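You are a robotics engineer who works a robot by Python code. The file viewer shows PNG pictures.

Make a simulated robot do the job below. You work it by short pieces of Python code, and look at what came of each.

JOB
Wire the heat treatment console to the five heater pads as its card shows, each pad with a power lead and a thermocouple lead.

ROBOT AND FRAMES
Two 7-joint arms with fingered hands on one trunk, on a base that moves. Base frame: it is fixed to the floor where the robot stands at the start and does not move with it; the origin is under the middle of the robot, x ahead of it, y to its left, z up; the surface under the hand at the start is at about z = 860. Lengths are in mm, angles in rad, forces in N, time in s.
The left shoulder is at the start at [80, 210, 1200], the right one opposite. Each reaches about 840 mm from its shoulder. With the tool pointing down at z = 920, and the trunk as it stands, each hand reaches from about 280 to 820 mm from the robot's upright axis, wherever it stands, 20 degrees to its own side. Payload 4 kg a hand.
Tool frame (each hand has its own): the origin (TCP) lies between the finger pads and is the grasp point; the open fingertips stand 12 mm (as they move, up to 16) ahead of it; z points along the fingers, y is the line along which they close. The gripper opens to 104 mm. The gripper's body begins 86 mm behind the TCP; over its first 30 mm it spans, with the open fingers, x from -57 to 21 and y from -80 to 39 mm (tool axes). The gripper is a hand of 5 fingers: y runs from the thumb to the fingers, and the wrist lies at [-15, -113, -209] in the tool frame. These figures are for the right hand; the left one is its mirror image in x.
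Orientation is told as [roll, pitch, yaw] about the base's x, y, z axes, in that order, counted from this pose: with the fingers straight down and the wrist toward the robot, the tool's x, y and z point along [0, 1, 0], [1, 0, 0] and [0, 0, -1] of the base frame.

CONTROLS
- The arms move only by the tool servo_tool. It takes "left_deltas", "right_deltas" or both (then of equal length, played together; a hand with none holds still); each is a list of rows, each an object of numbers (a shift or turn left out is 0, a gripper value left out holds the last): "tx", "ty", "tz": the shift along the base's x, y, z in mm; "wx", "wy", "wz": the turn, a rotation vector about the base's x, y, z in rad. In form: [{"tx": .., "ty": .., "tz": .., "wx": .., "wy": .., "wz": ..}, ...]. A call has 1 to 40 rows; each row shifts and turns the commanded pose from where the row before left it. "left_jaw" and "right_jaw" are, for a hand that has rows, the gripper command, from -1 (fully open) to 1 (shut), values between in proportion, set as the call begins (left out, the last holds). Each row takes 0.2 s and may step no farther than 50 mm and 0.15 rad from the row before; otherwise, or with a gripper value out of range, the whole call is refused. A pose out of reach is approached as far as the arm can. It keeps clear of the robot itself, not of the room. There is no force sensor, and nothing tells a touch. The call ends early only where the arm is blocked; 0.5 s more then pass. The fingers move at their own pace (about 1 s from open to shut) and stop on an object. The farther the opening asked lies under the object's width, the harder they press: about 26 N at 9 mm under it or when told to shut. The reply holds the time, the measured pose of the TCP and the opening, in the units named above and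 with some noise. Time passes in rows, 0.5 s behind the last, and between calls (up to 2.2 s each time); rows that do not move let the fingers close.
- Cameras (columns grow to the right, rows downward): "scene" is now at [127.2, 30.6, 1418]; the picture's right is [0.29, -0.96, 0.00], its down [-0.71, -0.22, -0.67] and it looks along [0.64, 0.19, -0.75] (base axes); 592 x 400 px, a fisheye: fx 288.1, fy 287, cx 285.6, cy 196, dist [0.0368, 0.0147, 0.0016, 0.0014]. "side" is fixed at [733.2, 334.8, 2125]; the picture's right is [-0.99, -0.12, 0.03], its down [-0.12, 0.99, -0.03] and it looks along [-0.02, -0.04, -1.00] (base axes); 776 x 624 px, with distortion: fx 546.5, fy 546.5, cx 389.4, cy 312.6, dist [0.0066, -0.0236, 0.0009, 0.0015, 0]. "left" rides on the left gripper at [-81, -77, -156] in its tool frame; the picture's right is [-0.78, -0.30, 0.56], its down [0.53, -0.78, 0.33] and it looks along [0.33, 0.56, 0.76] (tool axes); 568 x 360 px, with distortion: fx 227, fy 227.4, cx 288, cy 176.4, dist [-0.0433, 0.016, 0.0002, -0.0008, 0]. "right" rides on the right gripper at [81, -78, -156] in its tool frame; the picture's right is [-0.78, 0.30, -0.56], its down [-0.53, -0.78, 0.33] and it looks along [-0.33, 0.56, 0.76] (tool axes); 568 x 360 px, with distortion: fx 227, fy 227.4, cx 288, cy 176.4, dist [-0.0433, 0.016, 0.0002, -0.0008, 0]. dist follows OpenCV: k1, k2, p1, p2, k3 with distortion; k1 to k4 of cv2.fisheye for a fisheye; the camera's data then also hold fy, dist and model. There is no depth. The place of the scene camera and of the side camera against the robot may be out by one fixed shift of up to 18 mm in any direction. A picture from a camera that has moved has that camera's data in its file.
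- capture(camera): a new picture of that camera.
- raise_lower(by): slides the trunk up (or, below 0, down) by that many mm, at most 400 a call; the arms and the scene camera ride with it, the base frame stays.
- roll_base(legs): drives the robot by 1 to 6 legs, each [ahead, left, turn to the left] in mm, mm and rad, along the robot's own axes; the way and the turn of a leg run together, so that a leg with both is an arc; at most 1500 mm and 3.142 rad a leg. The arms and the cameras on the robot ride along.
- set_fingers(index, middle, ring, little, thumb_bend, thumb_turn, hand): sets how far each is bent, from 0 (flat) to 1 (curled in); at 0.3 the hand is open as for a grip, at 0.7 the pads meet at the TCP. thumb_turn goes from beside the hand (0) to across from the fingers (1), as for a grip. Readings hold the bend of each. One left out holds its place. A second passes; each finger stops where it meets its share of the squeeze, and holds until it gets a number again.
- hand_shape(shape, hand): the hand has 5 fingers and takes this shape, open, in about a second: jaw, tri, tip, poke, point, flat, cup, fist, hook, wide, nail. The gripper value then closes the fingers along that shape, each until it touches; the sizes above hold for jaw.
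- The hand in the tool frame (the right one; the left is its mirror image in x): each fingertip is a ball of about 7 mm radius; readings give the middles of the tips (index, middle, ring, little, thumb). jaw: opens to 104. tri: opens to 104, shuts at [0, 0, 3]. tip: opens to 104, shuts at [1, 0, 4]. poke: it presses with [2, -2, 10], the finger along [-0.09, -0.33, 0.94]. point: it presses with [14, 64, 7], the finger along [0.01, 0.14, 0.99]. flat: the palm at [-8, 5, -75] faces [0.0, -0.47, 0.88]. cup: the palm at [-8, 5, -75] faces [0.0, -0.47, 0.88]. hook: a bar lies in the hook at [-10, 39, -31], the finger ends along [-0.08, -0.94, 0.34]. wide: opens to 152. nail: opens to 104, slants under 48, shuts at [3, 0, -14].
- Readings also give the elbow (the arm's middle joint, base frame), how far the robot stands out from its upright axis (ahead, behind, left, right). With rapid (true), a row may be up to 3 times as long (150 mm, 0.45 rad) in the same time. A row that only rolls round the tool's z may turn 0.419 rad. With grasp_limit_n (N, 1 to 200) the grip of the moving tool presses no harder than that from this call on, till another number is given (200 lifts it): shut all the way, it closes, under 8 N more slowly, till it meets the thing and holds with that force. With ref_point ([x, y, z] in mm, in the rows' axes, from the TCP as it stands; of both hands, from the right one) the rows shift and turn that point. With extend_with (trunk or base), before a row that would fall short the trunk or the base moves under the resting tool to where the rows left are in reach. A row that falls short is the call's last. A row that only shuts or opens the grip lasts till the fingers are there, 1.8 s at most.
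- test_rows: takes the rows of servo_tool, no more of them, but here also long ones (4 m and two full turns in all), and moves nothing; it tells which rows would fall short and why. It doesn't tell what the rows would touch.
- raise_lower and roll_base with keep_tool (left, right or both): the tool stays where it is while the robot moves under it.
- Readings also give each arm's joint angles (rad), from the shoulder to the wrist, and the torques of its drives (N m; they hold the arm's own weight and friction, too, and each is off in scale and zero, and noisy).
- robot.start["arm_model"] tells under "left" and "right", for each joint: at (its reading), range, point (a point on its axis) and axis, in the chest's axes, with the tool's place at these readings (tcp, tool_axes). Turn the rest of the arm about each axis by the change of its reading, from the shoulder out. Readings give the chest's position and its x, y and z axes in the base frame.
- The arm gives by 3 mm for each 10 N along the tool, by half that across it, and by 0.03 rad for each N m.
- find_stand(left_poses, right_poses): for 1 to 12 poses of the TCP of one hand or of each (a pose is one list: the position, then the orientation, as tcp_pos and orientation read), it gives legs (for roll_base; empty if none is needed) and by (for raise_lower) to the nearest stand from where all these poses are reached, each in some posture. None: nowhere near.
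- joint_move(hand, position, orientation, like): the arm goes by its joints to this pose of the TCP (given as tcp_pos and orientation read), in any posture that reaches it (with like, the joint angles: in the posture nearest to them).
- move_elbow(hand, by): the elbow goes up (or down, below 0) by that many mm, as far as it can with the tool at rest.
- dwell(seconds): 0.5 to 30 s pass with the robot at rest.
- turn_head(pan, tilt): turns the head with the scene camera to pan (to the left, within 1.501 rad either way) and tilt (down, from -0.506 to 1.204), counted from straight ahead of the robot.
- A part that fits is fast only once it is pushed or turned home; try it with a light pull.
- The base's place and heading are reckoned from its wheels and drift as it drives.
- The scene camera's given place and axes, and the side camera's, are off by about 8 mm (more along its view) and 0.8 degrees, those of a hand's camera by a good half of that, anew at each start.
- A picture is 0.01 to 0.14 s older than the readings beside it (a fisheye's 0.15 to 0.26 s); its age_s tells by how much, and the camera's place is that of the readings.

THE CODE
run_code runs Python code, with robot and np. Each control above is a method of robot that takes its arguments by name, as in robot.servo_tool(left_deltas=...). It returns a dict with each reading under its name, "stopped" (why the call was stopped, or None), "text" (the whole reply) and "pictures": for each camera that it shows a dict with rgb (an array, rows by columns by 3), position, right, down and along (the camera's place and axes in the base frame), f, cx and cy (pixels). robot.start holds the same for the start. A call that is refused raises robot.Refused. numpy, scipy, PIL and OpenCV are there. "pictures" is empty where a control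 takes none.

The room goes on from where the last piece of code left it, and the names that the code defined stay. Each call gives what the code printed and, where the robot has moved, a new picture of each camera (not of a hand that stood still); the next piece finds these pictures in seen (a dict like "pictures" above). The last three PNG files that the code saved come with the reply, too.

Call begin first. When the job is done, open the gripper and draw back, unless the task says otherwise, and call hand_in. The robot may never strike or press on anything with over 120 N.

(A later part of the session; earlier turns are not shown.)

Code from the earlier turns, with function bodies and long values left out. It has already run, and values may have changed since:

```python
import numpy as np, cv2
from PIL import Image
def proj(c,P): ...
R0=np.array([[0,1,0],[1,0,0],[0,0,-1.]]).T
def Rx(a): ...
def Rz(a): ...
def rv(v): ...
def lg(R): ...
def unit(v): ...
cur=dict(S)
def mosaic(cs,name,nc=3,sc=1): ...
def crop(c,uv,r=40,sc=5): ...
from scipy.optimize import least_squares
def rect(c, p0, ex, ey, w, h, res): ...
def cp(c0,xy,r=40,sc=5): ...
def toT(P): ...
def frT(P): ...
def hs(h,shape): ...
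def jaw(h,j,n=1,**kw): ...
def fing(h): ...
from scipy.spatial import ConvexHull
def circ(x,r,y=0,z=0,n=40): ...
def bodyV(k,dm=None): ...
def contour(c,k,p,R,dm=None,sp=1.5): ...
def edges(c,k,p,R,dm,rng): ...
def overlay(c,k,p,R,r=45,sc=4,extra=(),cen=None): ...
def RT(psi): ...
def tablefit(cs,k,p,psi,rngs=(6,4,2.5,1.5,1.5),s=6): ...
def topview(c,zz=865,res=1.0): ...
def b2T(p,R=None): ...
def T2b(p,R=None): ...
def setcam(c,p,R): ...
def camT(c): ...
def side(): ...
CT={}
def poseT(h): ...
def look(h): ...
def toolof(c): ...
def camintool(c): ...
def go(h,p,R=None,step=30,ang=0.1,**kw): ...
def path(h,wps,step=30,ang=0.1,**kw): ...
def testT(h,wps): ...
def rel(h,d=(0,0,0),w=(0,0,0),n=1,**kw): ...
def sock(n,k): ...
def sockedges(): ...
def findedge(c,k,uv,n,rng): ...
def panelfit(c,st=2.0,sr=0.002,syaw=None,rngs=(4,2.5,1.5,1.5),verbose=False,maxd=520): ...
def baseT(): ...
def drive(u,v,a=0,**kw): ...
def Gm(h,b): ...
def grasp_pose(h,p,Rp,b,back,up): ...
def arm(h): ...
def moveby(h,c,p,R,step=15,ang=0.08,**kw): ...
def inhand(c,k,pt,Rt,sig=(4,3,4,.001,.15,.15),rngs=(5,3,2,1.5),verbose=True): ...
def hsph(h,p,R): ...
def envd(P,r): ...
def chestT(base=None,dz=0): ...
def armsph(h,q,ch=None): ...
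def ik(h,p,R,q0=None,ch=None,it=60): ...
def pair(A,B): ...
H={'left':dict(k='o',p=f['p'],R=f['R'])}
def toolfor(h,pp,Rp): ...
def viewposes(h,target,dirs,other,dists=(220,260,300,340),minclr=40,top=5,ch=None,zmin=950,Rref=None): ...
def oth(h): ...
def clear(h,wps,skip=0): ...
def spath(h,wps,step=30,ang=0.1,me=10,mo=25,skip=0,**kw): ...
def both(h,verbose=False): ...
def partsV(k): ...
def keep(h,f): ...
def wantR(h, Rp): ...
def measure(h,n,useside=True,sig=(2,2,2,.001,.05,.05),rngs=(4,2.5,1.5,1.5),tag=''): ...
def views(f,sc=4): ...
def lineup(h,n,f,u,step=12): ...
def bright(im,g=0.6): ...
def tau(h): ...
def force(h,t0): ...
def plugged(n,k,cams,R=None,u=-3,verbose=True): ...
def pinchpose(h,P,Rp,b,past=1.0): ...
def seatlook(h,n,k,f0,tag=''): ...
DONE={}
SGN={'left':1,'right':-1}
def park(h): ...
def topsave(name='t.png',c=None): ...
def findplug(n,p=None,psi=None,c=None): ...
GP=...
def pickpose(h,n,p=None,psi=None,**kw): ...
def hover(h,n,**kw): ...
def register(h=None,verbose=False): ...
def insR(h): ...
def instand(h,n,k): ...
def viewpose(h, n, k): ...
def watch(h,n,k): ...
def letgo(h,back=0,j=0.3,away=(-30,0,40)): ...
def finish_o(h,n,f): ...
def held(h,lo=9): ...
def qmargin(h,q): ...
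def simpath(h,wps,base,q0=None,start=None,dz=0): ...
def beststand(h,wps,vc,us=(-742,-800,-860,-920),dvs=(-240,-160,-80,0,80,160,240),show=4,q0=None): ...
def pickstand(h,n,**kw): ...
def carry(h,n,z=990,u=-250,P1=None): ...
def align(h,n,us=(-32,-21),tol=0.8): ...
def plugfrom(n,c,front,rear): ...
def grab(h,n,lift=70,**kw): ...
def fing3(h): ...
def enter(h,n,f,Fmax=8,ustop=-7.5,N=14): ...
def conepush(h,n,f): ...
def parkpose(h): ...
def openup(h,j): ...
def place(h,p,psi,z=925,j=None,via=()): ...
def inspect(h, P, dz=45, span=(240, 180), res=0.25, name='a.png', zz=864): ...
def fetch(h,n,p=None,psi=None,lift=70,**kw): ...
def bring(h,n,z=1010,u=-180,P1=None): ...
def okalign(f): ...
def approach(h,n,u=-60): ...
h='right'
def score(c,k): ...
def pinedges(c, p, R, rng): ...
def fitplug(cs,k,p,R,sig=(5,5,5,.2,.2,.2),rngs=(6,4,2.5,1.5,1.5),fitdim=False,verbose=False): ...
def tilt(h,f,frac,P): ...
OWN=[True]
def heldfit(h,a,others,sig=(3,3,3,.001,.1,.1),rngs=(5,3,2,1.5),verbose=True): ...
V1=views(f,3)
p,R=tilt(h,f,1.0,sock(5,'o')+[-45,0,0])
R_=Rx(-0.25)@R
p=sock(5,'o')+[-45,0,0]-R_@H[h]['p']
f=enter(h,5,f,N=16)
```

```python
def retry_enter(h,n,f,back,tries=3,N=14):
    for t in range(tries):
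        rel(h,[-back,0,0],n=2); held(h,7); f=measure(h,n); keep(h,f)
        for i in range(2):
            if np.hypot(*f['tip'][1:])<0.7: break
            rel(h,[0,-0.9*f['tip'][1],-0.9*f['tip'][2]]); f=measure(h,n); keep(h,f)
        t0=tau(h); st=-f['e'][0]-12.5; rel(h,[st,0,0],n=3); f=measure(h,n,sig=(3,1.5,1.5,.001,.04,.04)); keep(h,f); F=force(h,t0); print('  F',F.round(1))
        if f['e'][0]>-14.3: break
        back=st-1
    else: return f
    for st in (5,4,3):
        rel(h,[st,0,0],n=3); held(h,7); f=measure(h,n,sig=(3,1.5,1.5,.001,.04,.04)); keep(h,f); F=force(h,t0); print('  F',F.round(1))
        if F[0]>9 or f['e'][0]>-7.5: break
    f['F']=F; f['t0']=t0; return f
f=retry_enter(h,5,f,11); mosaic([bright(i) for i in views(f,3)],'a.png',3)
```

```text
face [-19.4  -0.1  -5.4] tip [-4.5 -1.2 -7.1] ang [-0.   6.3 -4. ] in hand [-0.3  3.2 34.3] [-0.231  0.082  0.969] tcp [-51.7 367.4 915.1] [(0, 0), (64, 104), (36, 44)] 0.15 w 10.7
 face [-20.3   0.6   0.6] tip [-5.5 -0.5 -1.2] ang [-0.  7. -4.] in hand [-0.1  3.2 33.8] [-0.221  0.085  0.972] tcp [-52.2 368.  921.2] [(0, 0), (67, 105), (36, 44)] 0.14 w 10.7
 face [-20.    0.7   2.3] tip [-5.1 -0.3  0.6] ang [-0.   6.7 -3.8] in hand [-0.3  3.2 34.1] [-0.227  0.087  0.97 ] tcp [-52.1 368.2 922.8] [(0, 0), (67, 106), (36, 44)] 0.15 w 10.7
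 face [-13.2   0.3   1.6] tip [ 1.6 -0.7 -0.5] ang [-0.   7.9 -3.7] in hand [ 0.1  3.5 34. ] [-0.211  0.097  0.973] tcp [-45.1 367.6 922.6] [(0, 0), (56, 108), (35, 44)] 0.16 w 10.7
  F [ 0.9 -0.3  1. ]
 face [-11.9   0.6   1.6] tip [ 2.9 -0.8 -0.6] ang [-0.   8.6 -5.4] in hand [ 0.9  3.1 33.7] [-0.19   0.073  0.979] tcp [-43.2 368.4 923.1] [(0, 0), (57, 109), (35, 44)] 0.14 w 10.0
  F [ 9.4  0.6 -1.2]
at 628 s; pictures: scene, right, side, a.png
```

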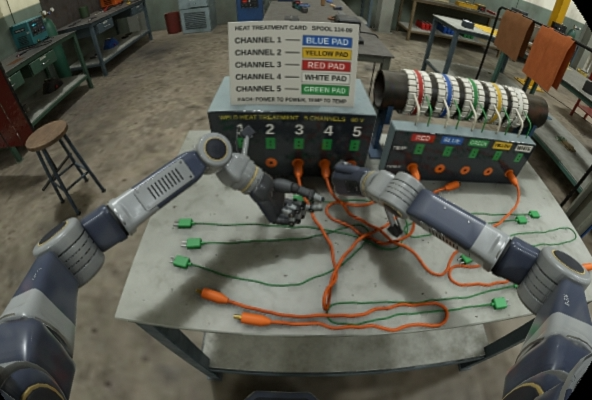

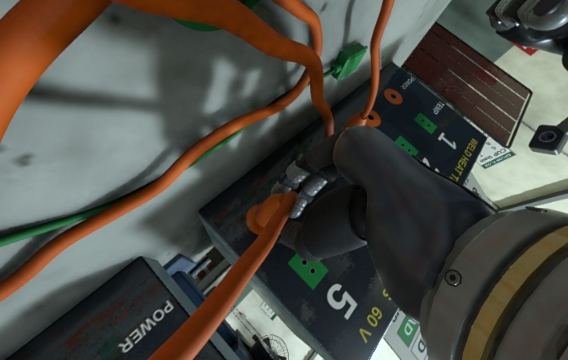

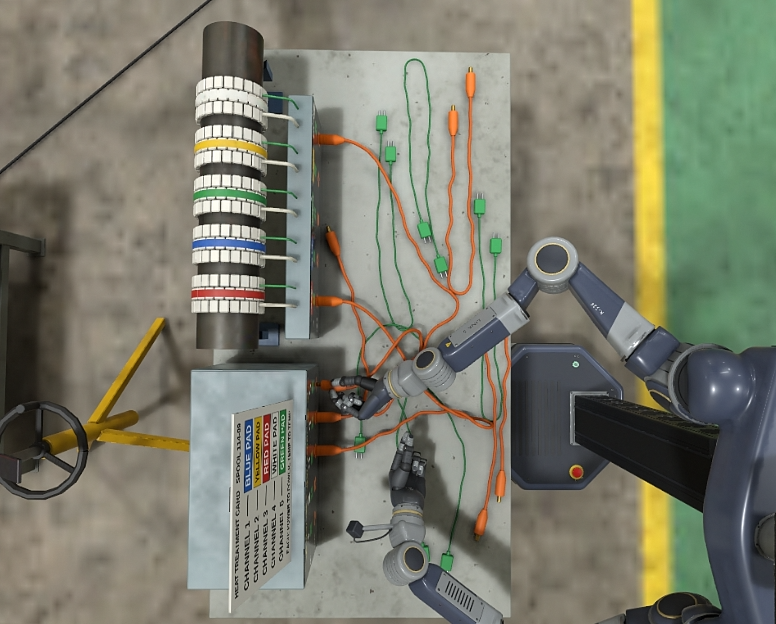

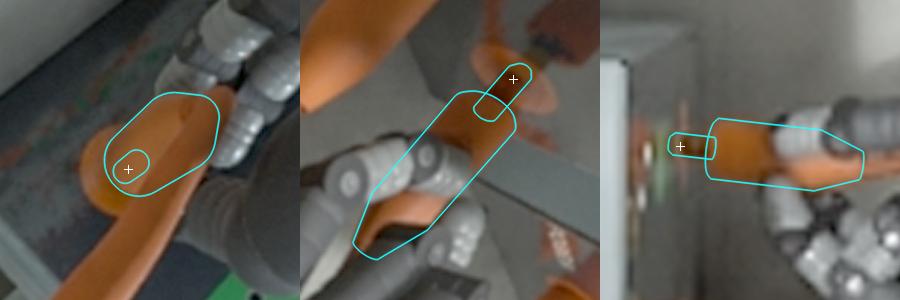

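```python
t0=f['t0']
for i in range(5):
    ax=f['R'][:,0]; d=np.array([0,ax[1],ax[2]])*42; st=0 if i==0 else 3
    rel(h,[st,d[1],d[2]],n=3); held(h,6); f=measure(h,5,sig=(3,1.5,1.5,.001,.08,.08)); keep(h,f); F=force(h,t0); print('  F',F.round(1))
    if F[0]>14 or f['e'][0]>-7.5: break
f['F']=F
mosaic([bright(i) for i in views(f,3)],'a.png',3)
```

```text
face [-8.2 -1.  -1. ] tip [ 6.8 -1.5 -1.3] ang [-0.   1.2 -2. ] in hand [-2.   3.2 33.4] [-0.32   0.074  0.944] tcp [-40.3 365.6 917.8] [(0, 0), (51, 108), (36, 44)] 0.16 w 10.0
  F [ 4.1 -0.7 -2.7]
 face [-6.8 -1.3 -0.9] tip [ 8.2 -1.3 -1. ] ang [0.  0.6 0.1] in hand [-3.   4.3 33.4] [-0.342  0.104  0.934] tcp [-39.3 363.9 917.5] [(0, 0), (51, 109), (32, 44)] 0.15 w 9.2
  F [ 7.  -1.1 -2.6]
at 630 s; pictures: scene, right, side, a.png
```

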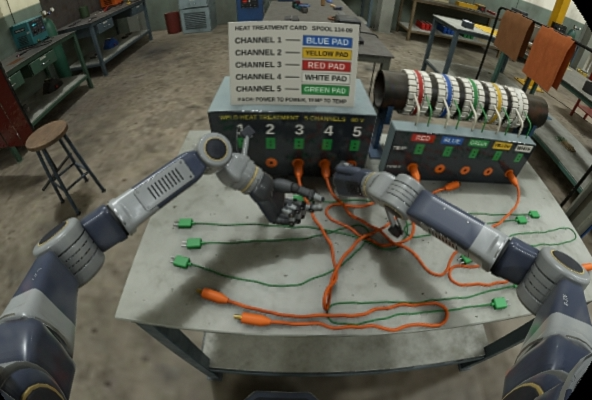

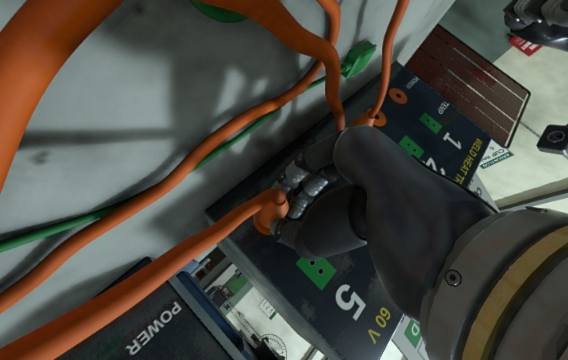

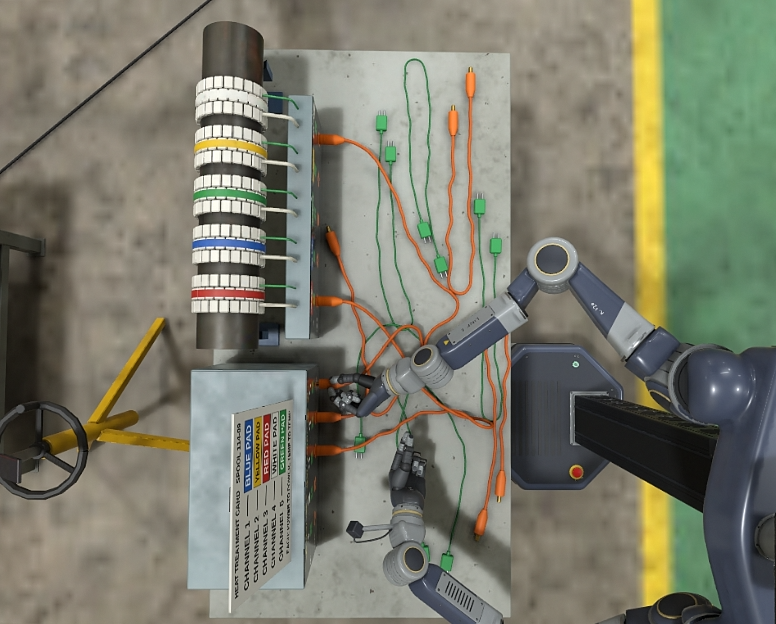

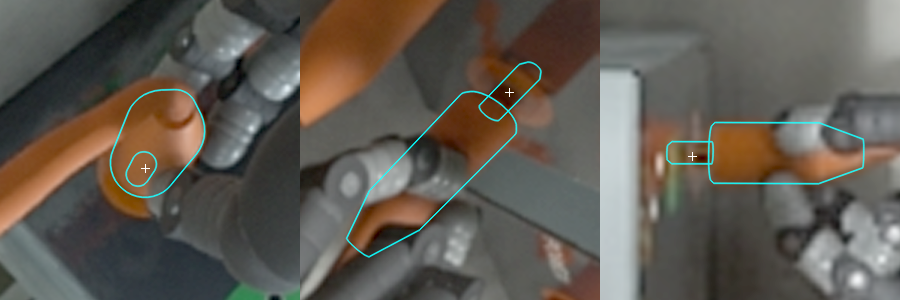

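```python
rel(h,[-3,0,0]); openup(h,0.3); rel(h,[-20,0,50],n=4)
R45=Gm(h,np.radians(45)).T; spath(h,[(sock(5,'o')+[-80,0,50],R45)],15,0.08)
OWN[0]=True; f=seatlook(h,5,'o',f,'let go')
f=conepush(h,5,f)
if f['e'][0]>-1.2: DONE[(5,'o')]='o3a'
park('right'); park('left'); topsave()
```

```text
let go face [-6.5 -1.  -0.5] axis [1.8 0.8] tcp [-79.3 360.5 958.3] [(51, 68), (92, 109), (40, 44)] 0.11 w 37.3
 face [-5.9 -0.8 -0.6] axis [1.  0.8] tcp [-54.3 361.8 910.8] [(22, 76), (71, 110), (39, 44)] 0.09 w 8.8
  F [16.3  0.7  0.4]
 face [-1.2 -0.7 -0.7] axis [0.2 1. ] tcp [-50.1 362.4 910.7] [(21, 77), (68, 111), (38, 44)] 0.11 w 8.8
  F [15.3 -1.3  1.8]
 face [-0.7 -0.7 -0.6] axis [0.  1.2] tcp [-49.4 362.4 910.6] [(21, 77), (67, 111), (39, 44)] 0.12 w 8.9
  F [21.5 -0.7  0. ]
  pull -6.4 N
free face [ 0.1 -1.  -0.6] axis [ 0.4 -0.1] tcp [-79.5 360.  950.7] [(43, 66), (88, 112), (38, 44)] 0.08 w 39.3
at 658 s; pictures: scene, right, left, side, a.png, t.png
```

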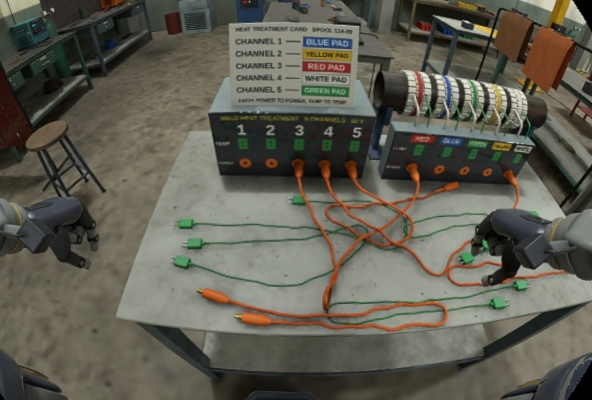

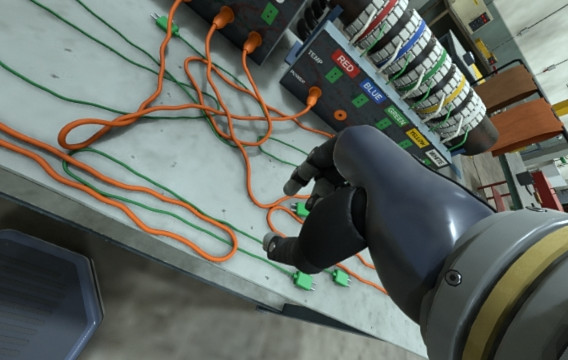

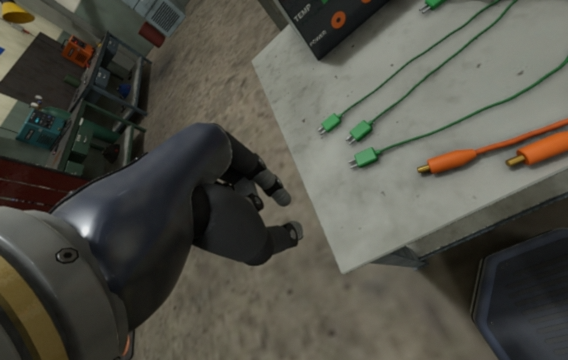

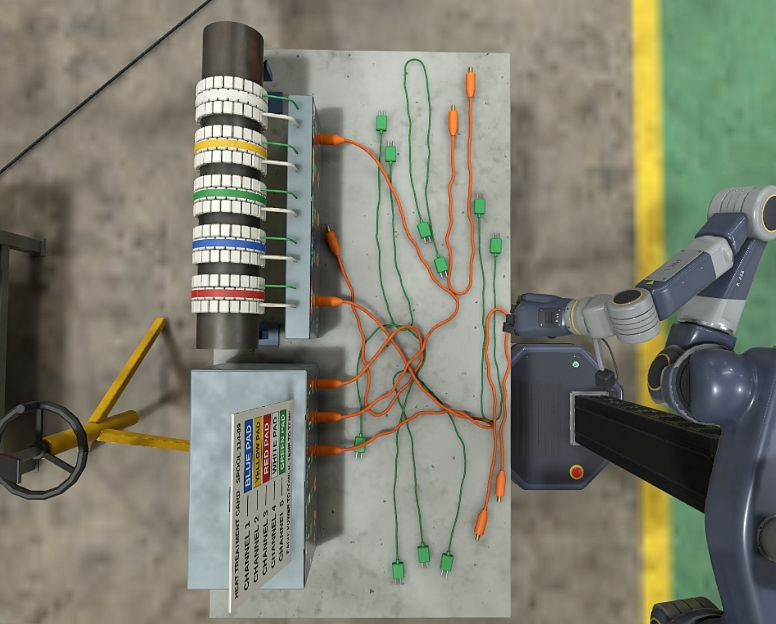

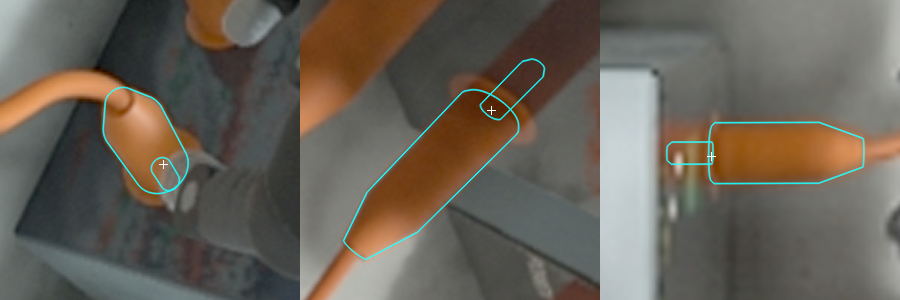

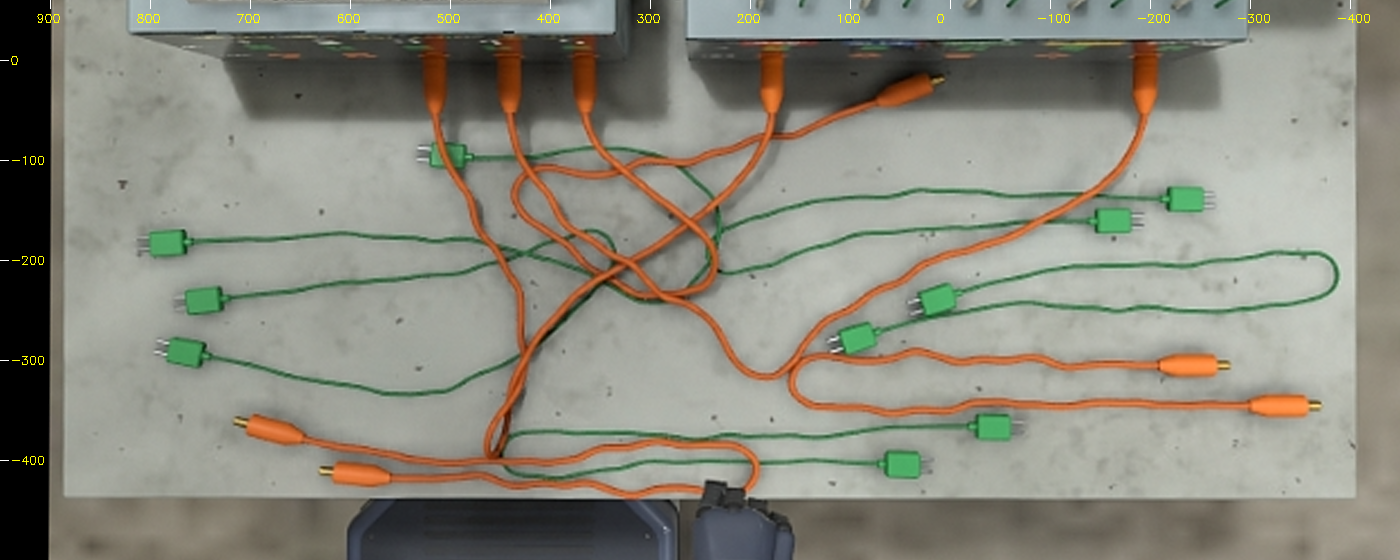

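```python
h='right'; drive(-742,290); register(h)
g=findplug('o3b',(-23,22),-68)
hs(h,'tip'); jaw(h,0.72); fing3(h)
P=g['p']+g['R']@[-80,0,0]; P[2]=871; Rc=Rz(g['psi']+np.pi/2)@R0; print(P)
spath(h,[(P+[-40,0,130],Rc),(P+[0,0,45],Rc)],30,0.1,me=0)
c=panelfit(look(h),verbose=True)
im=rect(c,np.array([P[0],P[1],869.]),np.array([0,-1.,0]),np.array([-1.,0,0]),160,120,0.25)[0].copy(); cv2.drawMarker(im,(320,240),(0,255,255),cv2.MARKER_CROSS,20,1)
Image.fromarray(bright(im)).save('a.png'); print(toolof(c)[0], envd(*hsph(h,P,Rc)).round())
```

```text
base (array([-736.705,  289.665]), np.float64(0.005190121433206393))
registered right [-2.7 -0.7] -1.2 277
o3b at [-23.8  22.1 871. ] psi -70 [(41, 43)] 0.15
   tip 10.9 [0.6, 14.5, 4.1]  [0.0, -16.1, 3.1]
[-51.64   97.143 871.   ]
panel [ 1.6  1.1 -0.5 -0.4 -0.2 -0. ] ['redo', 'redg'] med 0.07
[-52.539  99.641 913.963] [ -1.  -1.  21.  15.  10.   4.  18.  11.   7.   6.   7.   9.  33.  15.  32.  54.  17.  45.  69.  92. 106. 127. 121.]
at 668 s; pictures: scene, right, left, side, a.png
```

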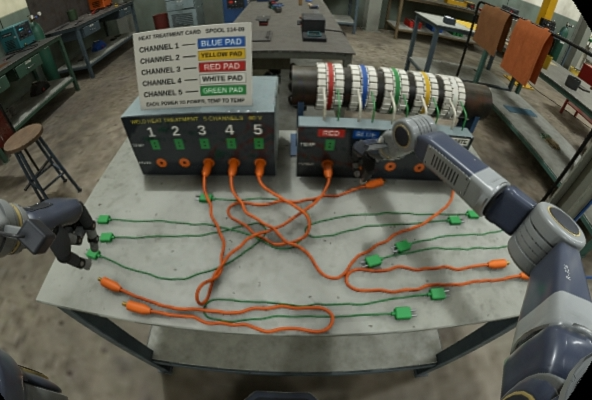

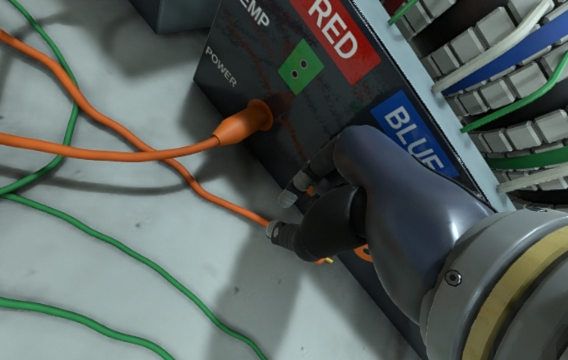

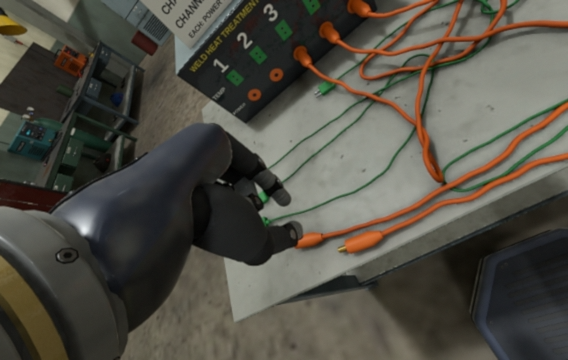

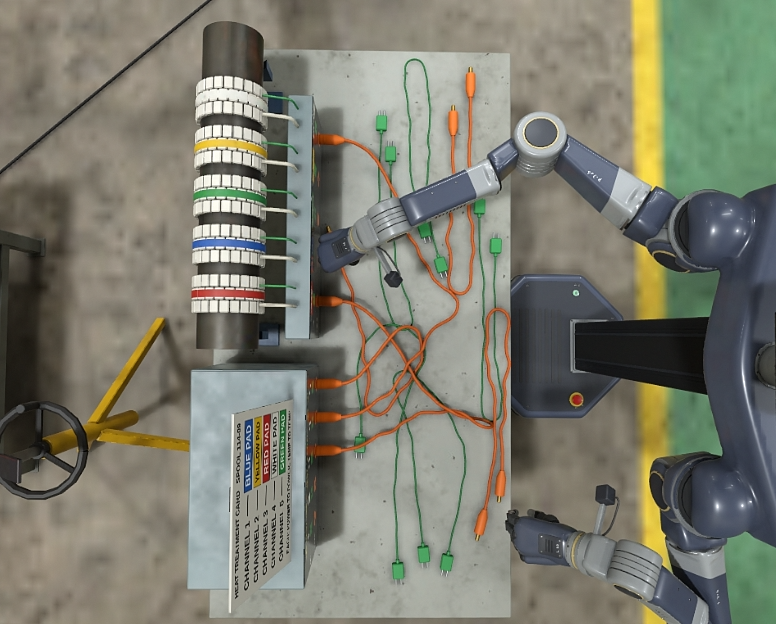

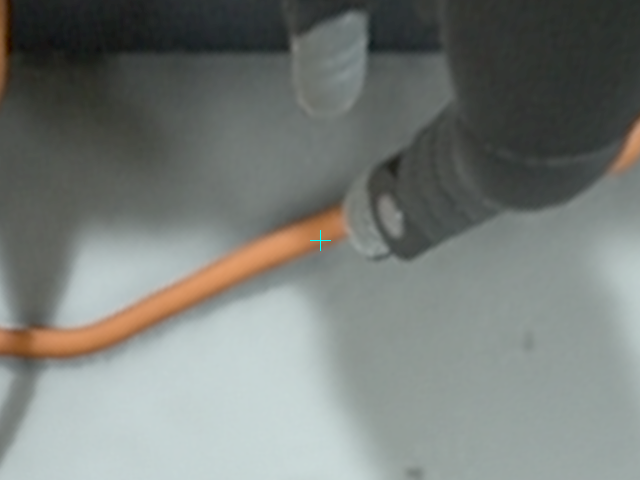

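```python
moveby(h,c,np.array([-52,98,871.3]),Rc,10); jaw(h,1.0,2,grasp_limit_n=12); fing3(h)
rel(h,[-15,0,8],n=3); rel(h,[-60,-5,6],n=6); fing3(h); rel(h,[-5,0,-8],n=2)
openup(h,0.0); rel(h,[0,0,60],n=4); fing3(h)
c=look(h); mosaic([bright(crop(c,(280,205),110,3))],'a.png',1)
```

```text
tip 0.1 [1.1, 7.5, 5.6]  [0.6, -10.8, 4.7]
   tip 0.1 [0.9, 8.4, 4.3]  [0.1, -9.7, 5.1]
   tip 52.1 [0.2, 33.4, 3.4]  [0.6, -33.3, 2.4]
at 677 s; pictures: scene, right, side, a.png
```

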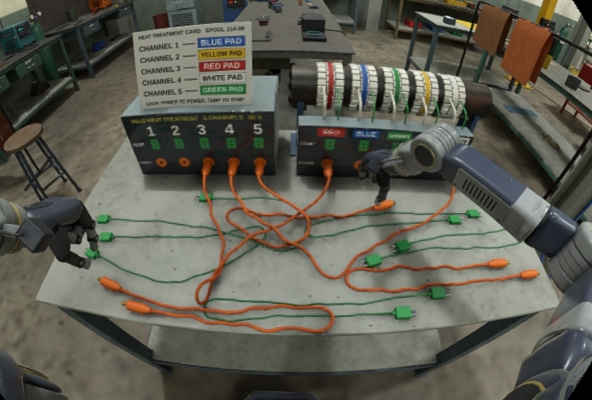

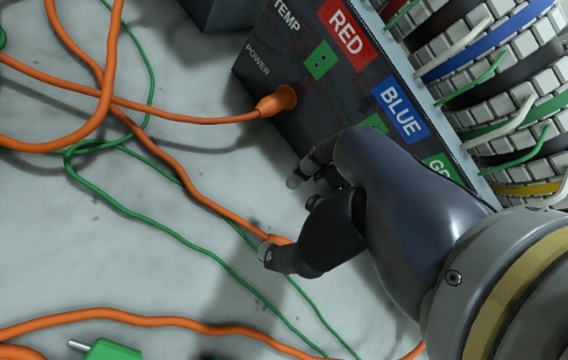

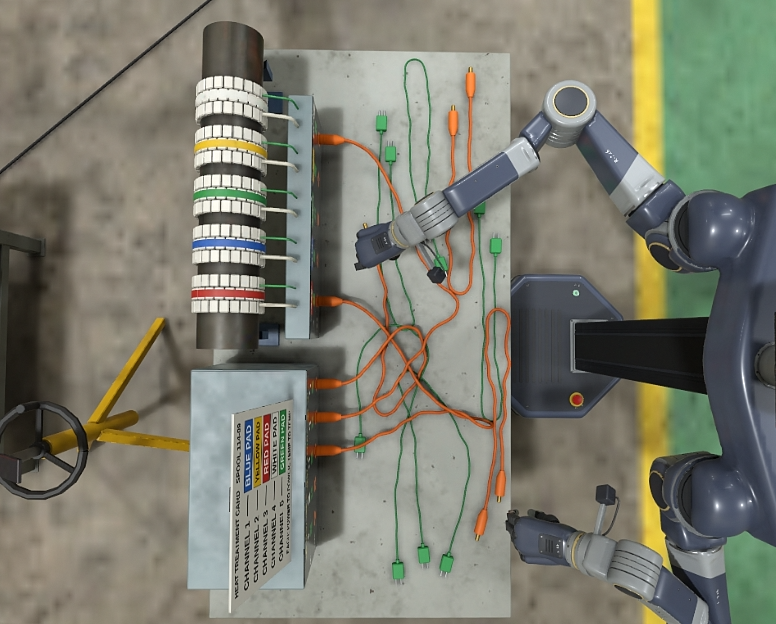

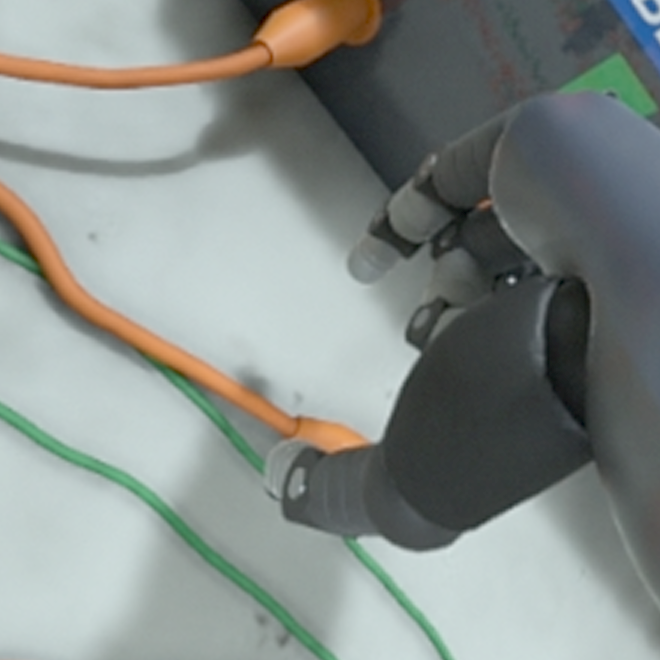

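```python
def local(P,name='b.png',span=(260,200),c=None,marks=()):
    c=c or side(); res=0.4; im=rect(c,np.array([P[0],P[1],866.]),np.array([0,-1.,0]),np.array([-1.,0,0]),span[0],span[1],res)[0].copy()
    for m in marks: cv2.circle(im,(int((P[1]-m[1]+span[0]/2)/res),int((P[0]-m[0]+span[1]/2)/res)),int(7.5/res),(0,255,255),1)
    Image.fromarray(im).save(name)
def tipmarks(h,n,**kw):
    gp,gR=pickpose(h,n,**kw); s=-SGN[h]
    T=[(9*s,25,4),(-9*s,25,4),(0,-26,3)] if dict(GP[n[0]],**kw)['shape']=='tri' else [(0,26,4),(0,-27,3)]
    return [gp+gR@np.array(t,float) for t in T]
park(h); g=findplug('o3b',(-103,20),-68); local(g['p'],marks=tipmarks(h,'o3b'))
```

```text
o3b at [-107.5   14.9  871. ] psi -71 [(41, 43)] 0.08
at 679 s; pictures: scene, right, side, b.png
```

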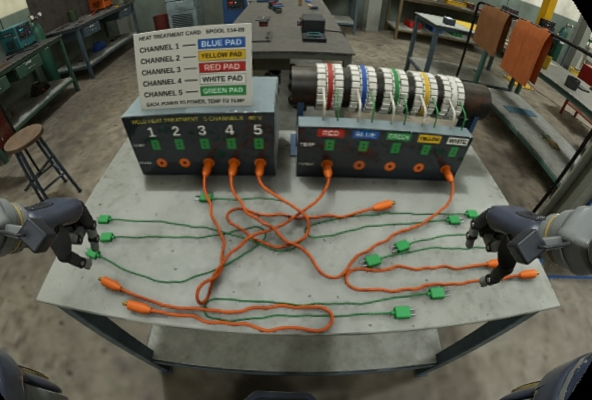

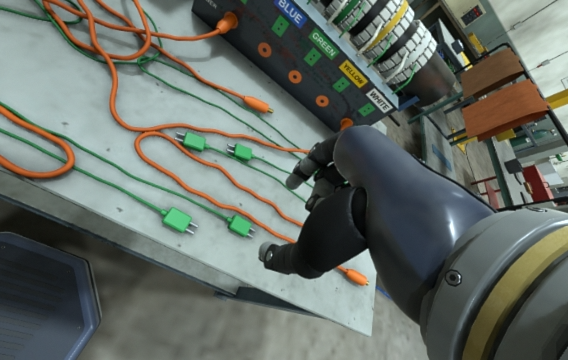

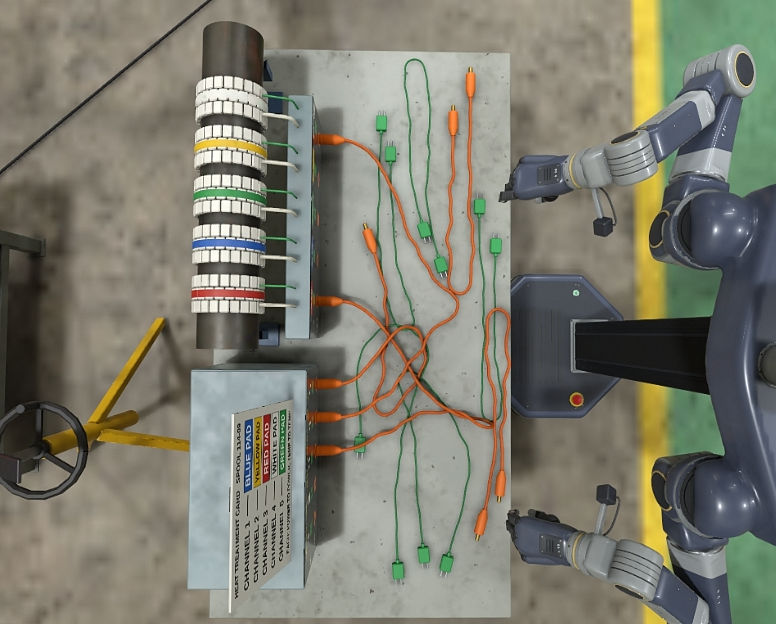

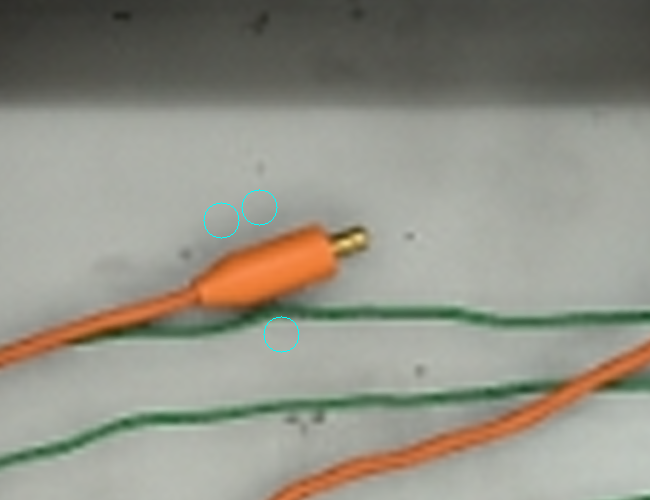

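```python
fetch('right','o3b',lift=55)
f=bring('right','green',z=935,u=-115); okalign(f); f=finish_o('right','green',f)
```

```text
o3b at [-107.5   14.7  871. ] psi -71 [(41, 43)] 0.07
  stand -742 292 margin 0.60 [ 0.71  1.36 -1.81  1.39  0.63 -0.94  0.59]
  stand -800 292 margin 0.61 [ 0.56  1.36 -1.76  1.1   0.74 -0.84  0.44]
right q [0.761, 1.37, -1.662, 1.482, 0.672, -1.061, 0.468] elbow [-462. -138. 1141.] wrist [-254.   77. 1113.] tcp [-117.1   41.1  918.8]
  own view [-107.8   14.5  871. ] -71.4 [(87, 91)] 0.10
  own view [-106.9   12.9  871. ] -71.5 [(90, 94)] 0.12
  tcp off [ 1.2 -0.5  1.7] in hand [-22.7  -0.7  17.4]
   tri 19.6 [8.6, 17.4, 3.9] [-8.8, 15.7, 3.7] [0.0, -16.1, 1.5]
   tri 18.3 [8.5, 15.7, 4.0] [-8.9, 14.4, 3.3] [-0.1, -15.8, 3.0]
tri 19.6 [0.63, 0.65, 1.0, 1.0, 0.63, 1.0] [[7.1, 16.9, 4.1], [-9.1, 14.1, 3.2], [-25.5, -4.3, -64.6], [-37.1, -5.1, -70.6], [1.8, -16.1, 2.8]]
base (array([-744.17 ,  220.327]), np.float64(-0.004018378406675696))
base (array([-741.771,  170.174]), np.float64(-0.0030183784066756952))
registered left [-0.6  1. ] 3.6 302
tri 19.3 [0.63, 0.65, 1.0, 1.0, 0.63, 1.0] [[9.1, 15.6, 3.2], [-8.4, 13.5, 2.8], [-25.5, -4.3, -64.6], [-37.1, -5.1, -70.6], [0.1, -16.4, 1.9]]
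path err left [ 2.606 -4.276 -1.6  ] [0.001 0.002 0.001]
registered left [ 1.1 -0.6] -2.3 142
right q [0.691, 1.307, -1.497, 1.052, 1.887, -0.916, -1.578] elbow [-453. -236. 1122.] wrist [-176. -116. 1106.] tcp [-90.1   1.3 913.6]
 face [-60.6  -0.7  -3.6] tip [-45.7  -2.1  -4.4] ang [-0.   3.  -5.4] in hand [-22.7  -1.9  19.4] [-0.863 -0.084  0.499] tcp [-89.6   1.5 913. ] [(61, 96), (35, 94), (6, 44)] 0.15 w 18.7
 face [-31.8   0.8   1.8] tip [-16.8   0.8   2.3] ang [ 0.  -2.1  0. ] in hand [-23.2  -2.1  18.4] [-0.881 -0.085  0.465] tcp [-61.2   0.3 915.8] [(60, 98), (41, 103), (9, 44)] 0.13 w 18.9
 face [-21.2  -0.3  -0.5] tip [-6.2 -0.3 -0.9] ang [-0.   1.5 -0.2] in hand [-22.5  -2.1  19.4] [-0.867 -0.089  0.491] tcp [-50.3  -0.8 915.7] [(60, 97), (38, 105), (2, 44)] 0.12 w 18.5
 face [-21.   -0.   -0.1] tip [-6.  -0.1 -0.8] ang [-0.   2.6 -0.3] in hand [-22.3  -2.7  19.3] [-0.858 -0.092  0.506] tcp [-49.9   0.1 916.2] [(58, 96), (39, 106), (3, 44)] 0.17 w 17.6
 face [-12.8   0.8   0.4] tip [ 2.2  0.5 -0. ] ang [-0.   1.6 -1. ] in hand [-22.7  -2.4  19.9] [-0.866 -0.102  0.49 ] tcp [-42.3   0.6 917.1] [(58, 97), (33, 109), (0, 44)] 0.16 w 17.6
  F [ 1.1 -0.2  0.6]
 face [-10.8  -0.1   0.4] tip [ 4.2  0.3 -0. ] ang [0.  1.7 1.4] in hand [-22.   -1.3  19.4] [-0.869 -0.061  0.491] tcp [-39.3  -1.4 917. ] [(56, 96), (31, 109), (4, 44)] 0.12 w 17.2
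  F [ 6.7  0.7 -0.1]
 face [-6.5 -0.   0. ] tip [ 8.5 -0.  -0.2] ang [-0.  1. -0.] in hand [-22.1  -1.9  19.3] [-0.874 -0.085  0.479] tcp [-35.1  -0.6 916.5] [(55, 97), (23, 110), (3, 44)] 0.10 w 17.6
  F [ 7.3  2.2 -0.9]
let go face [-6.8 -0.2 -0.5] axis [-2.1  0.1] tcp [-76.9  -0.  959.1] [(49, 79), (93, 110), (38, 44)] 0.10 w 35.5
 face [-7.3  0.1 -0.3] axis [-2.4  2. ] tcp [-55.1   2.2 910.9] [(25, 80), (73, 111), (31, 44)] 0.10 w 9.2
  F [16.4  0.8 -0.5]
 face [-7.2  0.2 -0.2] axis [-2.9  2.8] tcp [-54.3   2.6 910.7] [(25, 81), (72, 111), (29, 44)] 0.09 w 9.3
  F [23.7  1.2 -1.2]
 face [-6.9  0.5 -0.3] axis [-2.8  3.1] tcp [-53.2   3.2 910.6] [(25, 82), (72, 111), (28, 44)] 0.09 w 10.0
  F [30.   1.5 -0.7]
 face [-6.9  0.3 -0.4] axis [-3.1  3.4] tcp [-52.3   3.7 910.9] [(25, 83), (68, 111), (28, 44)] 0.11 w 10.1
  F [34.6  1.  -0.5]
 face [-6.7  0.5 -0.2] axis [-2.8  3.6] tcp [-51.1   4.  911.4] [(25, 84), (67, 112), (25, 44)] 0.08 w 10.5
  F [41.   2.1 -0.4]
free face [-5.5 -0.3 -0.6] axis [-2.1  1. ] tcp [-84.5   1.8 951.1] [(45, 68), (93, 111), (39, 44)] 0.08 w 37.1
{(3, 'o'): 'o4', ('red', 'o'): 'o4b', (4, 'o'): 'o2b', ('white', 'o'): 'o2a', (5, 'o'): 'o3a'}
at 734 s; pictures: scene, right, left, side, a.png
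```

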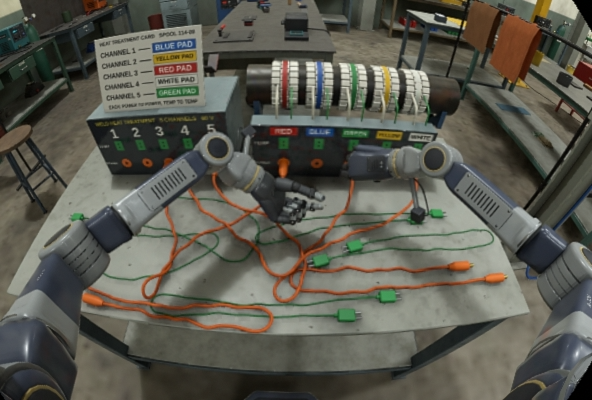

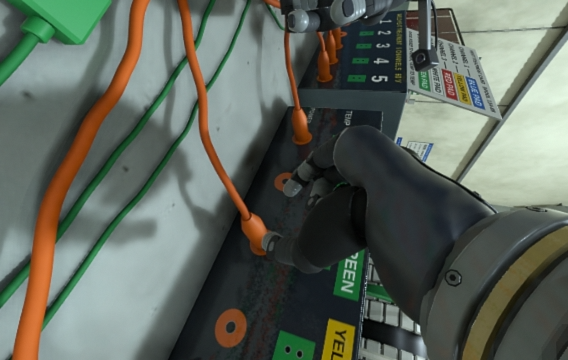

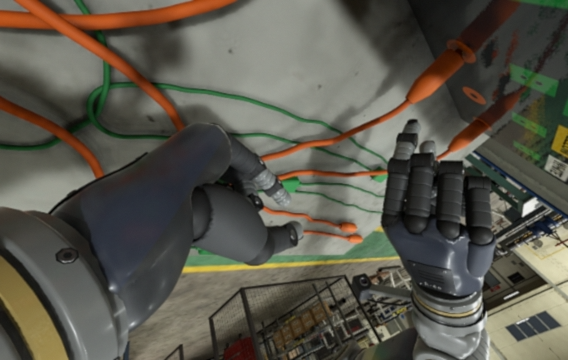

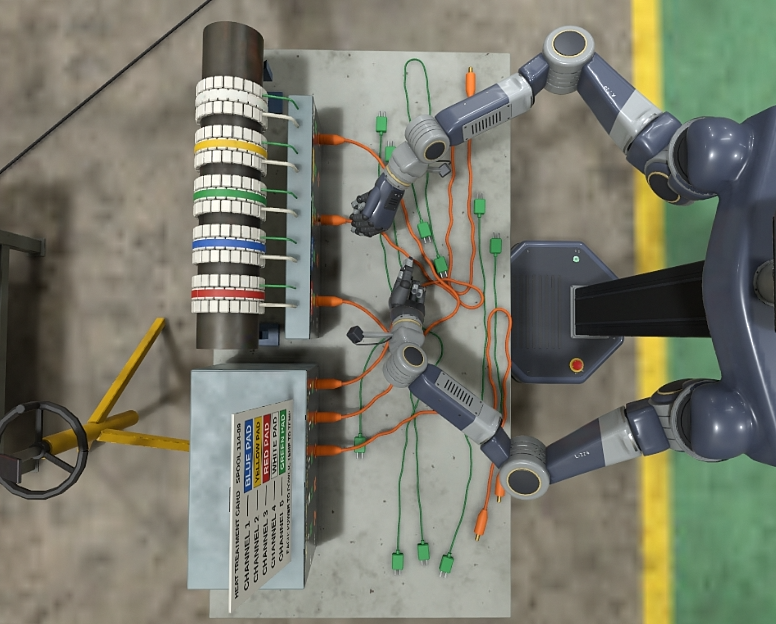

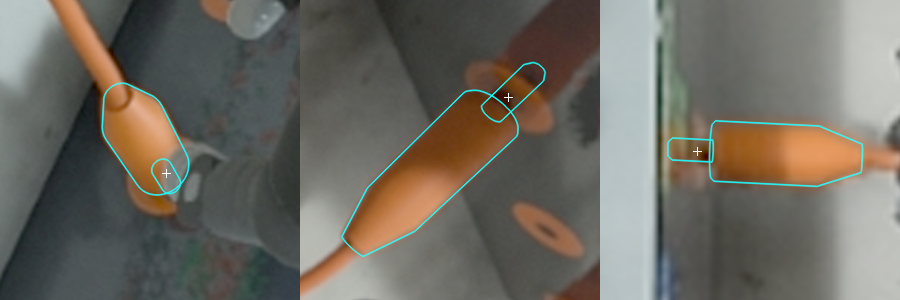

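```python
def conepush(h,n,f):
    if f['n'][1][0]<45 or f['med']>0.3: raise RuntimeError('plug not seen in socket')
    if cur[h+'_shape']!='tip': hs(h,'tip')
    jaw(h,0.3,grasp_limit_n=200); e0=f['e'][0]
    pp,pR=pinchpose(h,sock(n,'o')+[e0-48,-0.8,0.5],np.eye(3),np.radians(45))
    spath(h,[(pp-pR@[0,0,30],pR)],20,0.08)
    a=panelfit(look(h)); moveby(h,a,pp,pR,10)
    a=panelfit(look(h)); e=pp-toolof(a)[0]
    if np.abs(e).max()>1.0: rel(h,e)
    jaw(h,1.0); w=cur[h+'_gripper_width']
    if not 6<w<18: raise RuntimeError('cone grip %.1f'%w)
    t0=tau(h); tot=np.zeros(3); seated=False; lat=np.zeros(3)
    for st in (8,5,4,3,3,3):
        d=np.array([1,0.1*SGN[h],-0.02])*st+lat; rel(h,d,n=3); tot+=d; f=seatlook(h,n,'o',f); F=force(h,t0); print('  F',F.round(1))
        seated=f['e'][0]>-2.8; lat=np.array([0,f['R'][1,0],f['R'][2,0]-0.012])*40
        if F[0]>36 or (seated and F[0]>18): break
    back=min(F[0]/2.0,tot[0]); rel(h,-tot/tot[0]*back,n=4); F=force(h,t0)
    if seated:
        for i in range(3):
            if F[0]<-3.5: break
            rel(h,[-max(1.5,min(5,(F[0]+5)/2)),0,0],n=2); F=force(h,t0)
        print('  pull %.1f N'%F[0]); rel(h,[2,0,0])
    letgo(h); f=seatlook(h,n,'o',f,'free'); mosaic([bright(i) for i in views(f,3)],'a.png',3)
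    return f
f=conepush(h,'green',f)
if f['e'][0]>-1.2: DONE[('green','o')]='o3b'; park('right'); park('left'); topsave()
```

```text
face [-6.1 -0.  -0.3] axis [-1.6  1.4] tcp [-53.3  -0.5 911.9] [(27, 79), (68, 111), (30, 44)] 0.10 w 11.1
  F [14.8  0.3  1.3]
 face [-1.3 -0.1 -0.2] axis [-1.7  1.3] tcp [-48.3  -0.6 912.3] [(26, 79), (67, 113), (30, 44)] 0.08 w 11.1
  F [16.9 -0.   0.1]
 face [-0.4 -0.2 -0.2] axis [-0.9  0.4] tcp [-47.7  -1.5 913. ] [(26, 78), (65, 113), (31, 44)] 0.08 w 11.2
  F [25.9  0.  -1.9]
  pull -5.6 N
free face [ 0.2 -0.1 -0. ] axis [-0.6  0.4] tcp [-79.6  -3.5 952.4] [(42, 67), (88, 113), (42, 44)] 0.07 w 34.8
at 755 s; pictures: scene, right, left, side, a.png, t.png
```

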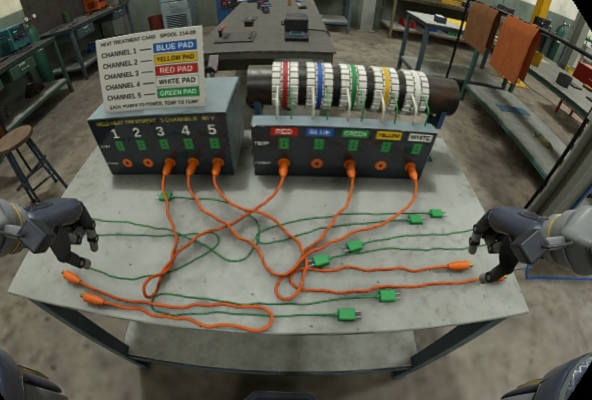

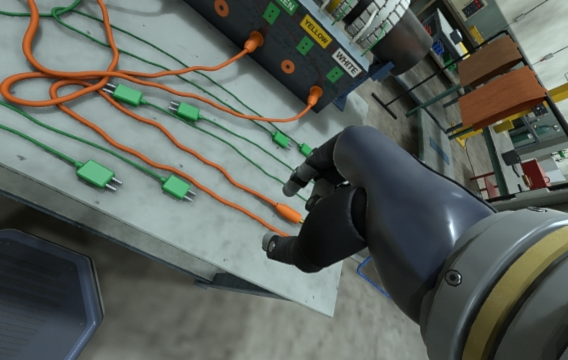

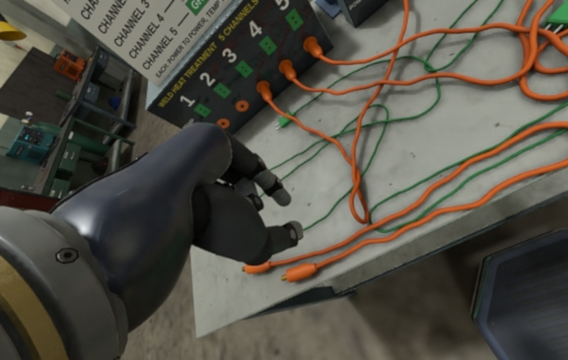

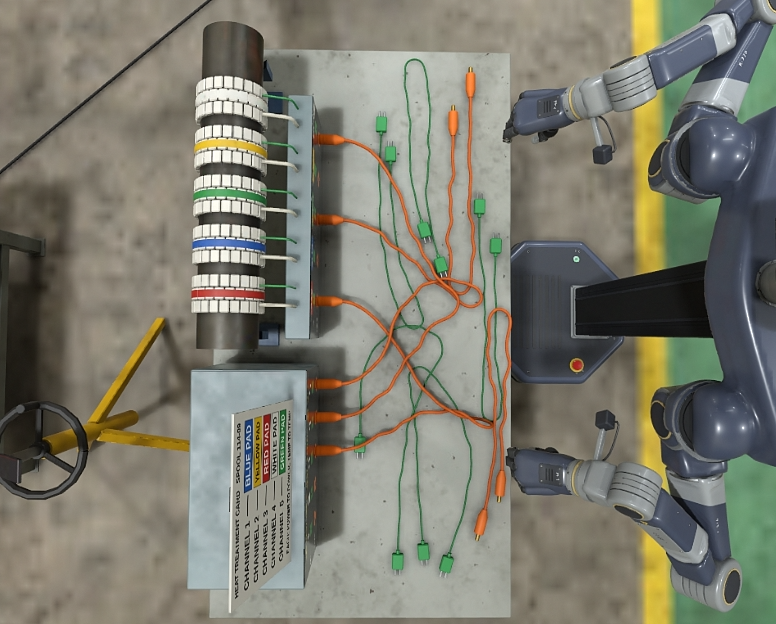

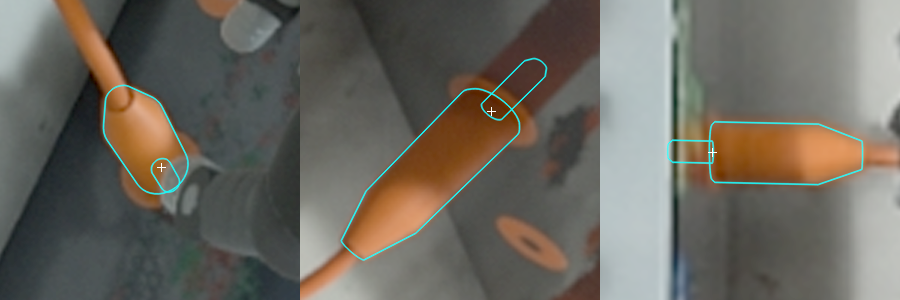

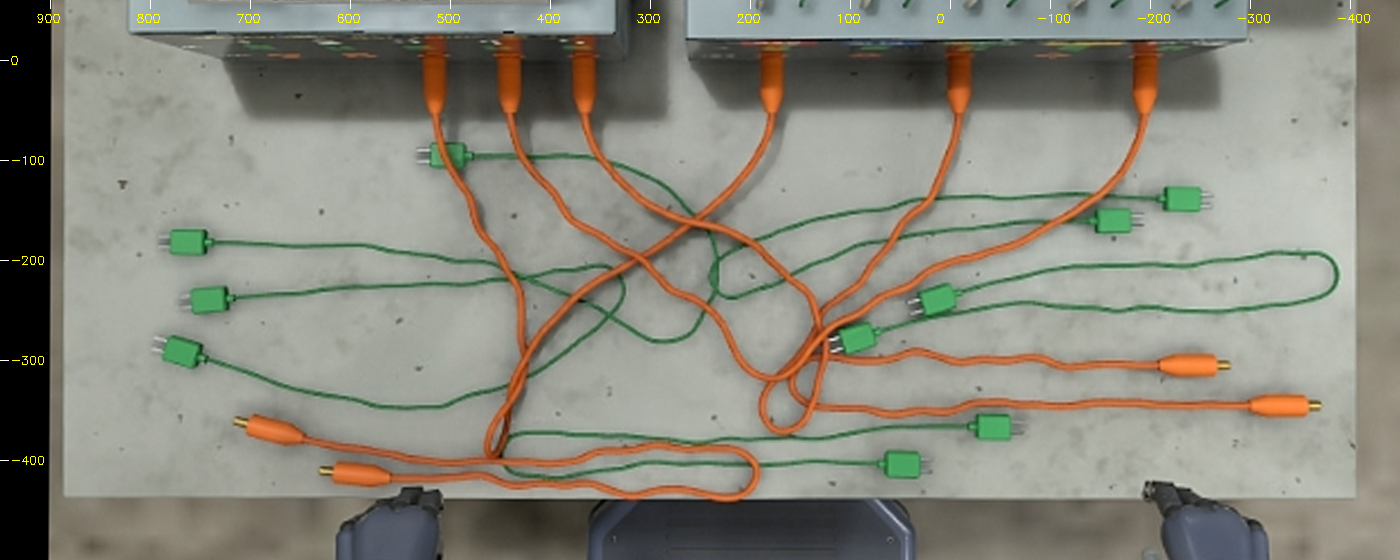

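```python
h='right'; K15=dict(b=np.radians(15),back=18,up=3.7)
s_=side(); findplug('g1a',(-139,-249),-90,s_); findplug('g1b',(-160,-180),-90,s_)
gp,gR=pickpose(h,'g1a',**K15); gp2,_=pickpose(h,'g1b',**K15)
st=beststand(h,[(gp+[0,0,110],gR),(gp,gR),(gp2,gR),(np.array([-200,-380,900.]),gR),(np.array([-230,-520,980.]),gR)],-60,show=2)
drive(*st); register(h); hover(h,'g1a',**K15); grab(h,'g1a',25,**K15); c=place(h,(-105,-265),-80,z=890)
rel(h,[-60,0,60],n=3); park(h)
findplug('g1b'); local((-150,-170),marks=tipmarks(h,'g1b',**K15))
```

```text
g1a at [-140.3 -248.5  866.7] psi -93 [(33, 34)] 0.13
g1b at [-160.7 -179.5  866.7] psi -90 [(31, 34)] 0.12
  stand -800 20 margin 0.46 [ 1.21  1.71 -1.84  1.18  1.5  -0.74  0.06]
  stand -742 100 margin 0.48 [ 1.39  1.68 -1.81  1.12  1.69 -0.72 -0.29]
base (array([-801.375,   18.936]), np.float64(-0.003643423630752818))
registered left [-2.3  2.3] 1.1 245
right q [0.583, 1.501, -1.761, 1.19, 0.916, -1.052, 0.82] elbow [-484. -371. 1184.] wrist [-254. -188. 1120.] tcp [-140.7 -231.   914.1]
  own view [-142.4 -248.5  866.7] -92.3 [(69, 77)] 0.09
  own view [-142.4 -246.9  866.7] -91.8 [(75, 83)] 0.15
  tcp off [0.1 1.1 1.7] in hand [-17.   -0.3  10.2]
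   tip 27.8 [0.9, 17.6, 2.9]  [0.1, -16.1, 2.6]
   tip 24.2 [-0.7, 19.7, 3.5]  [1.5, -16.7, 3.7]
g1a placed [-104.1 -263.7  866.7] -79 [(65, 72)] 0.21
g1b at [-160.5 -179.5  866.7] psi -89 [(32, 34)] 0.11
at 776 s; pictures: scene, right, left, side, a.png, b.png
```

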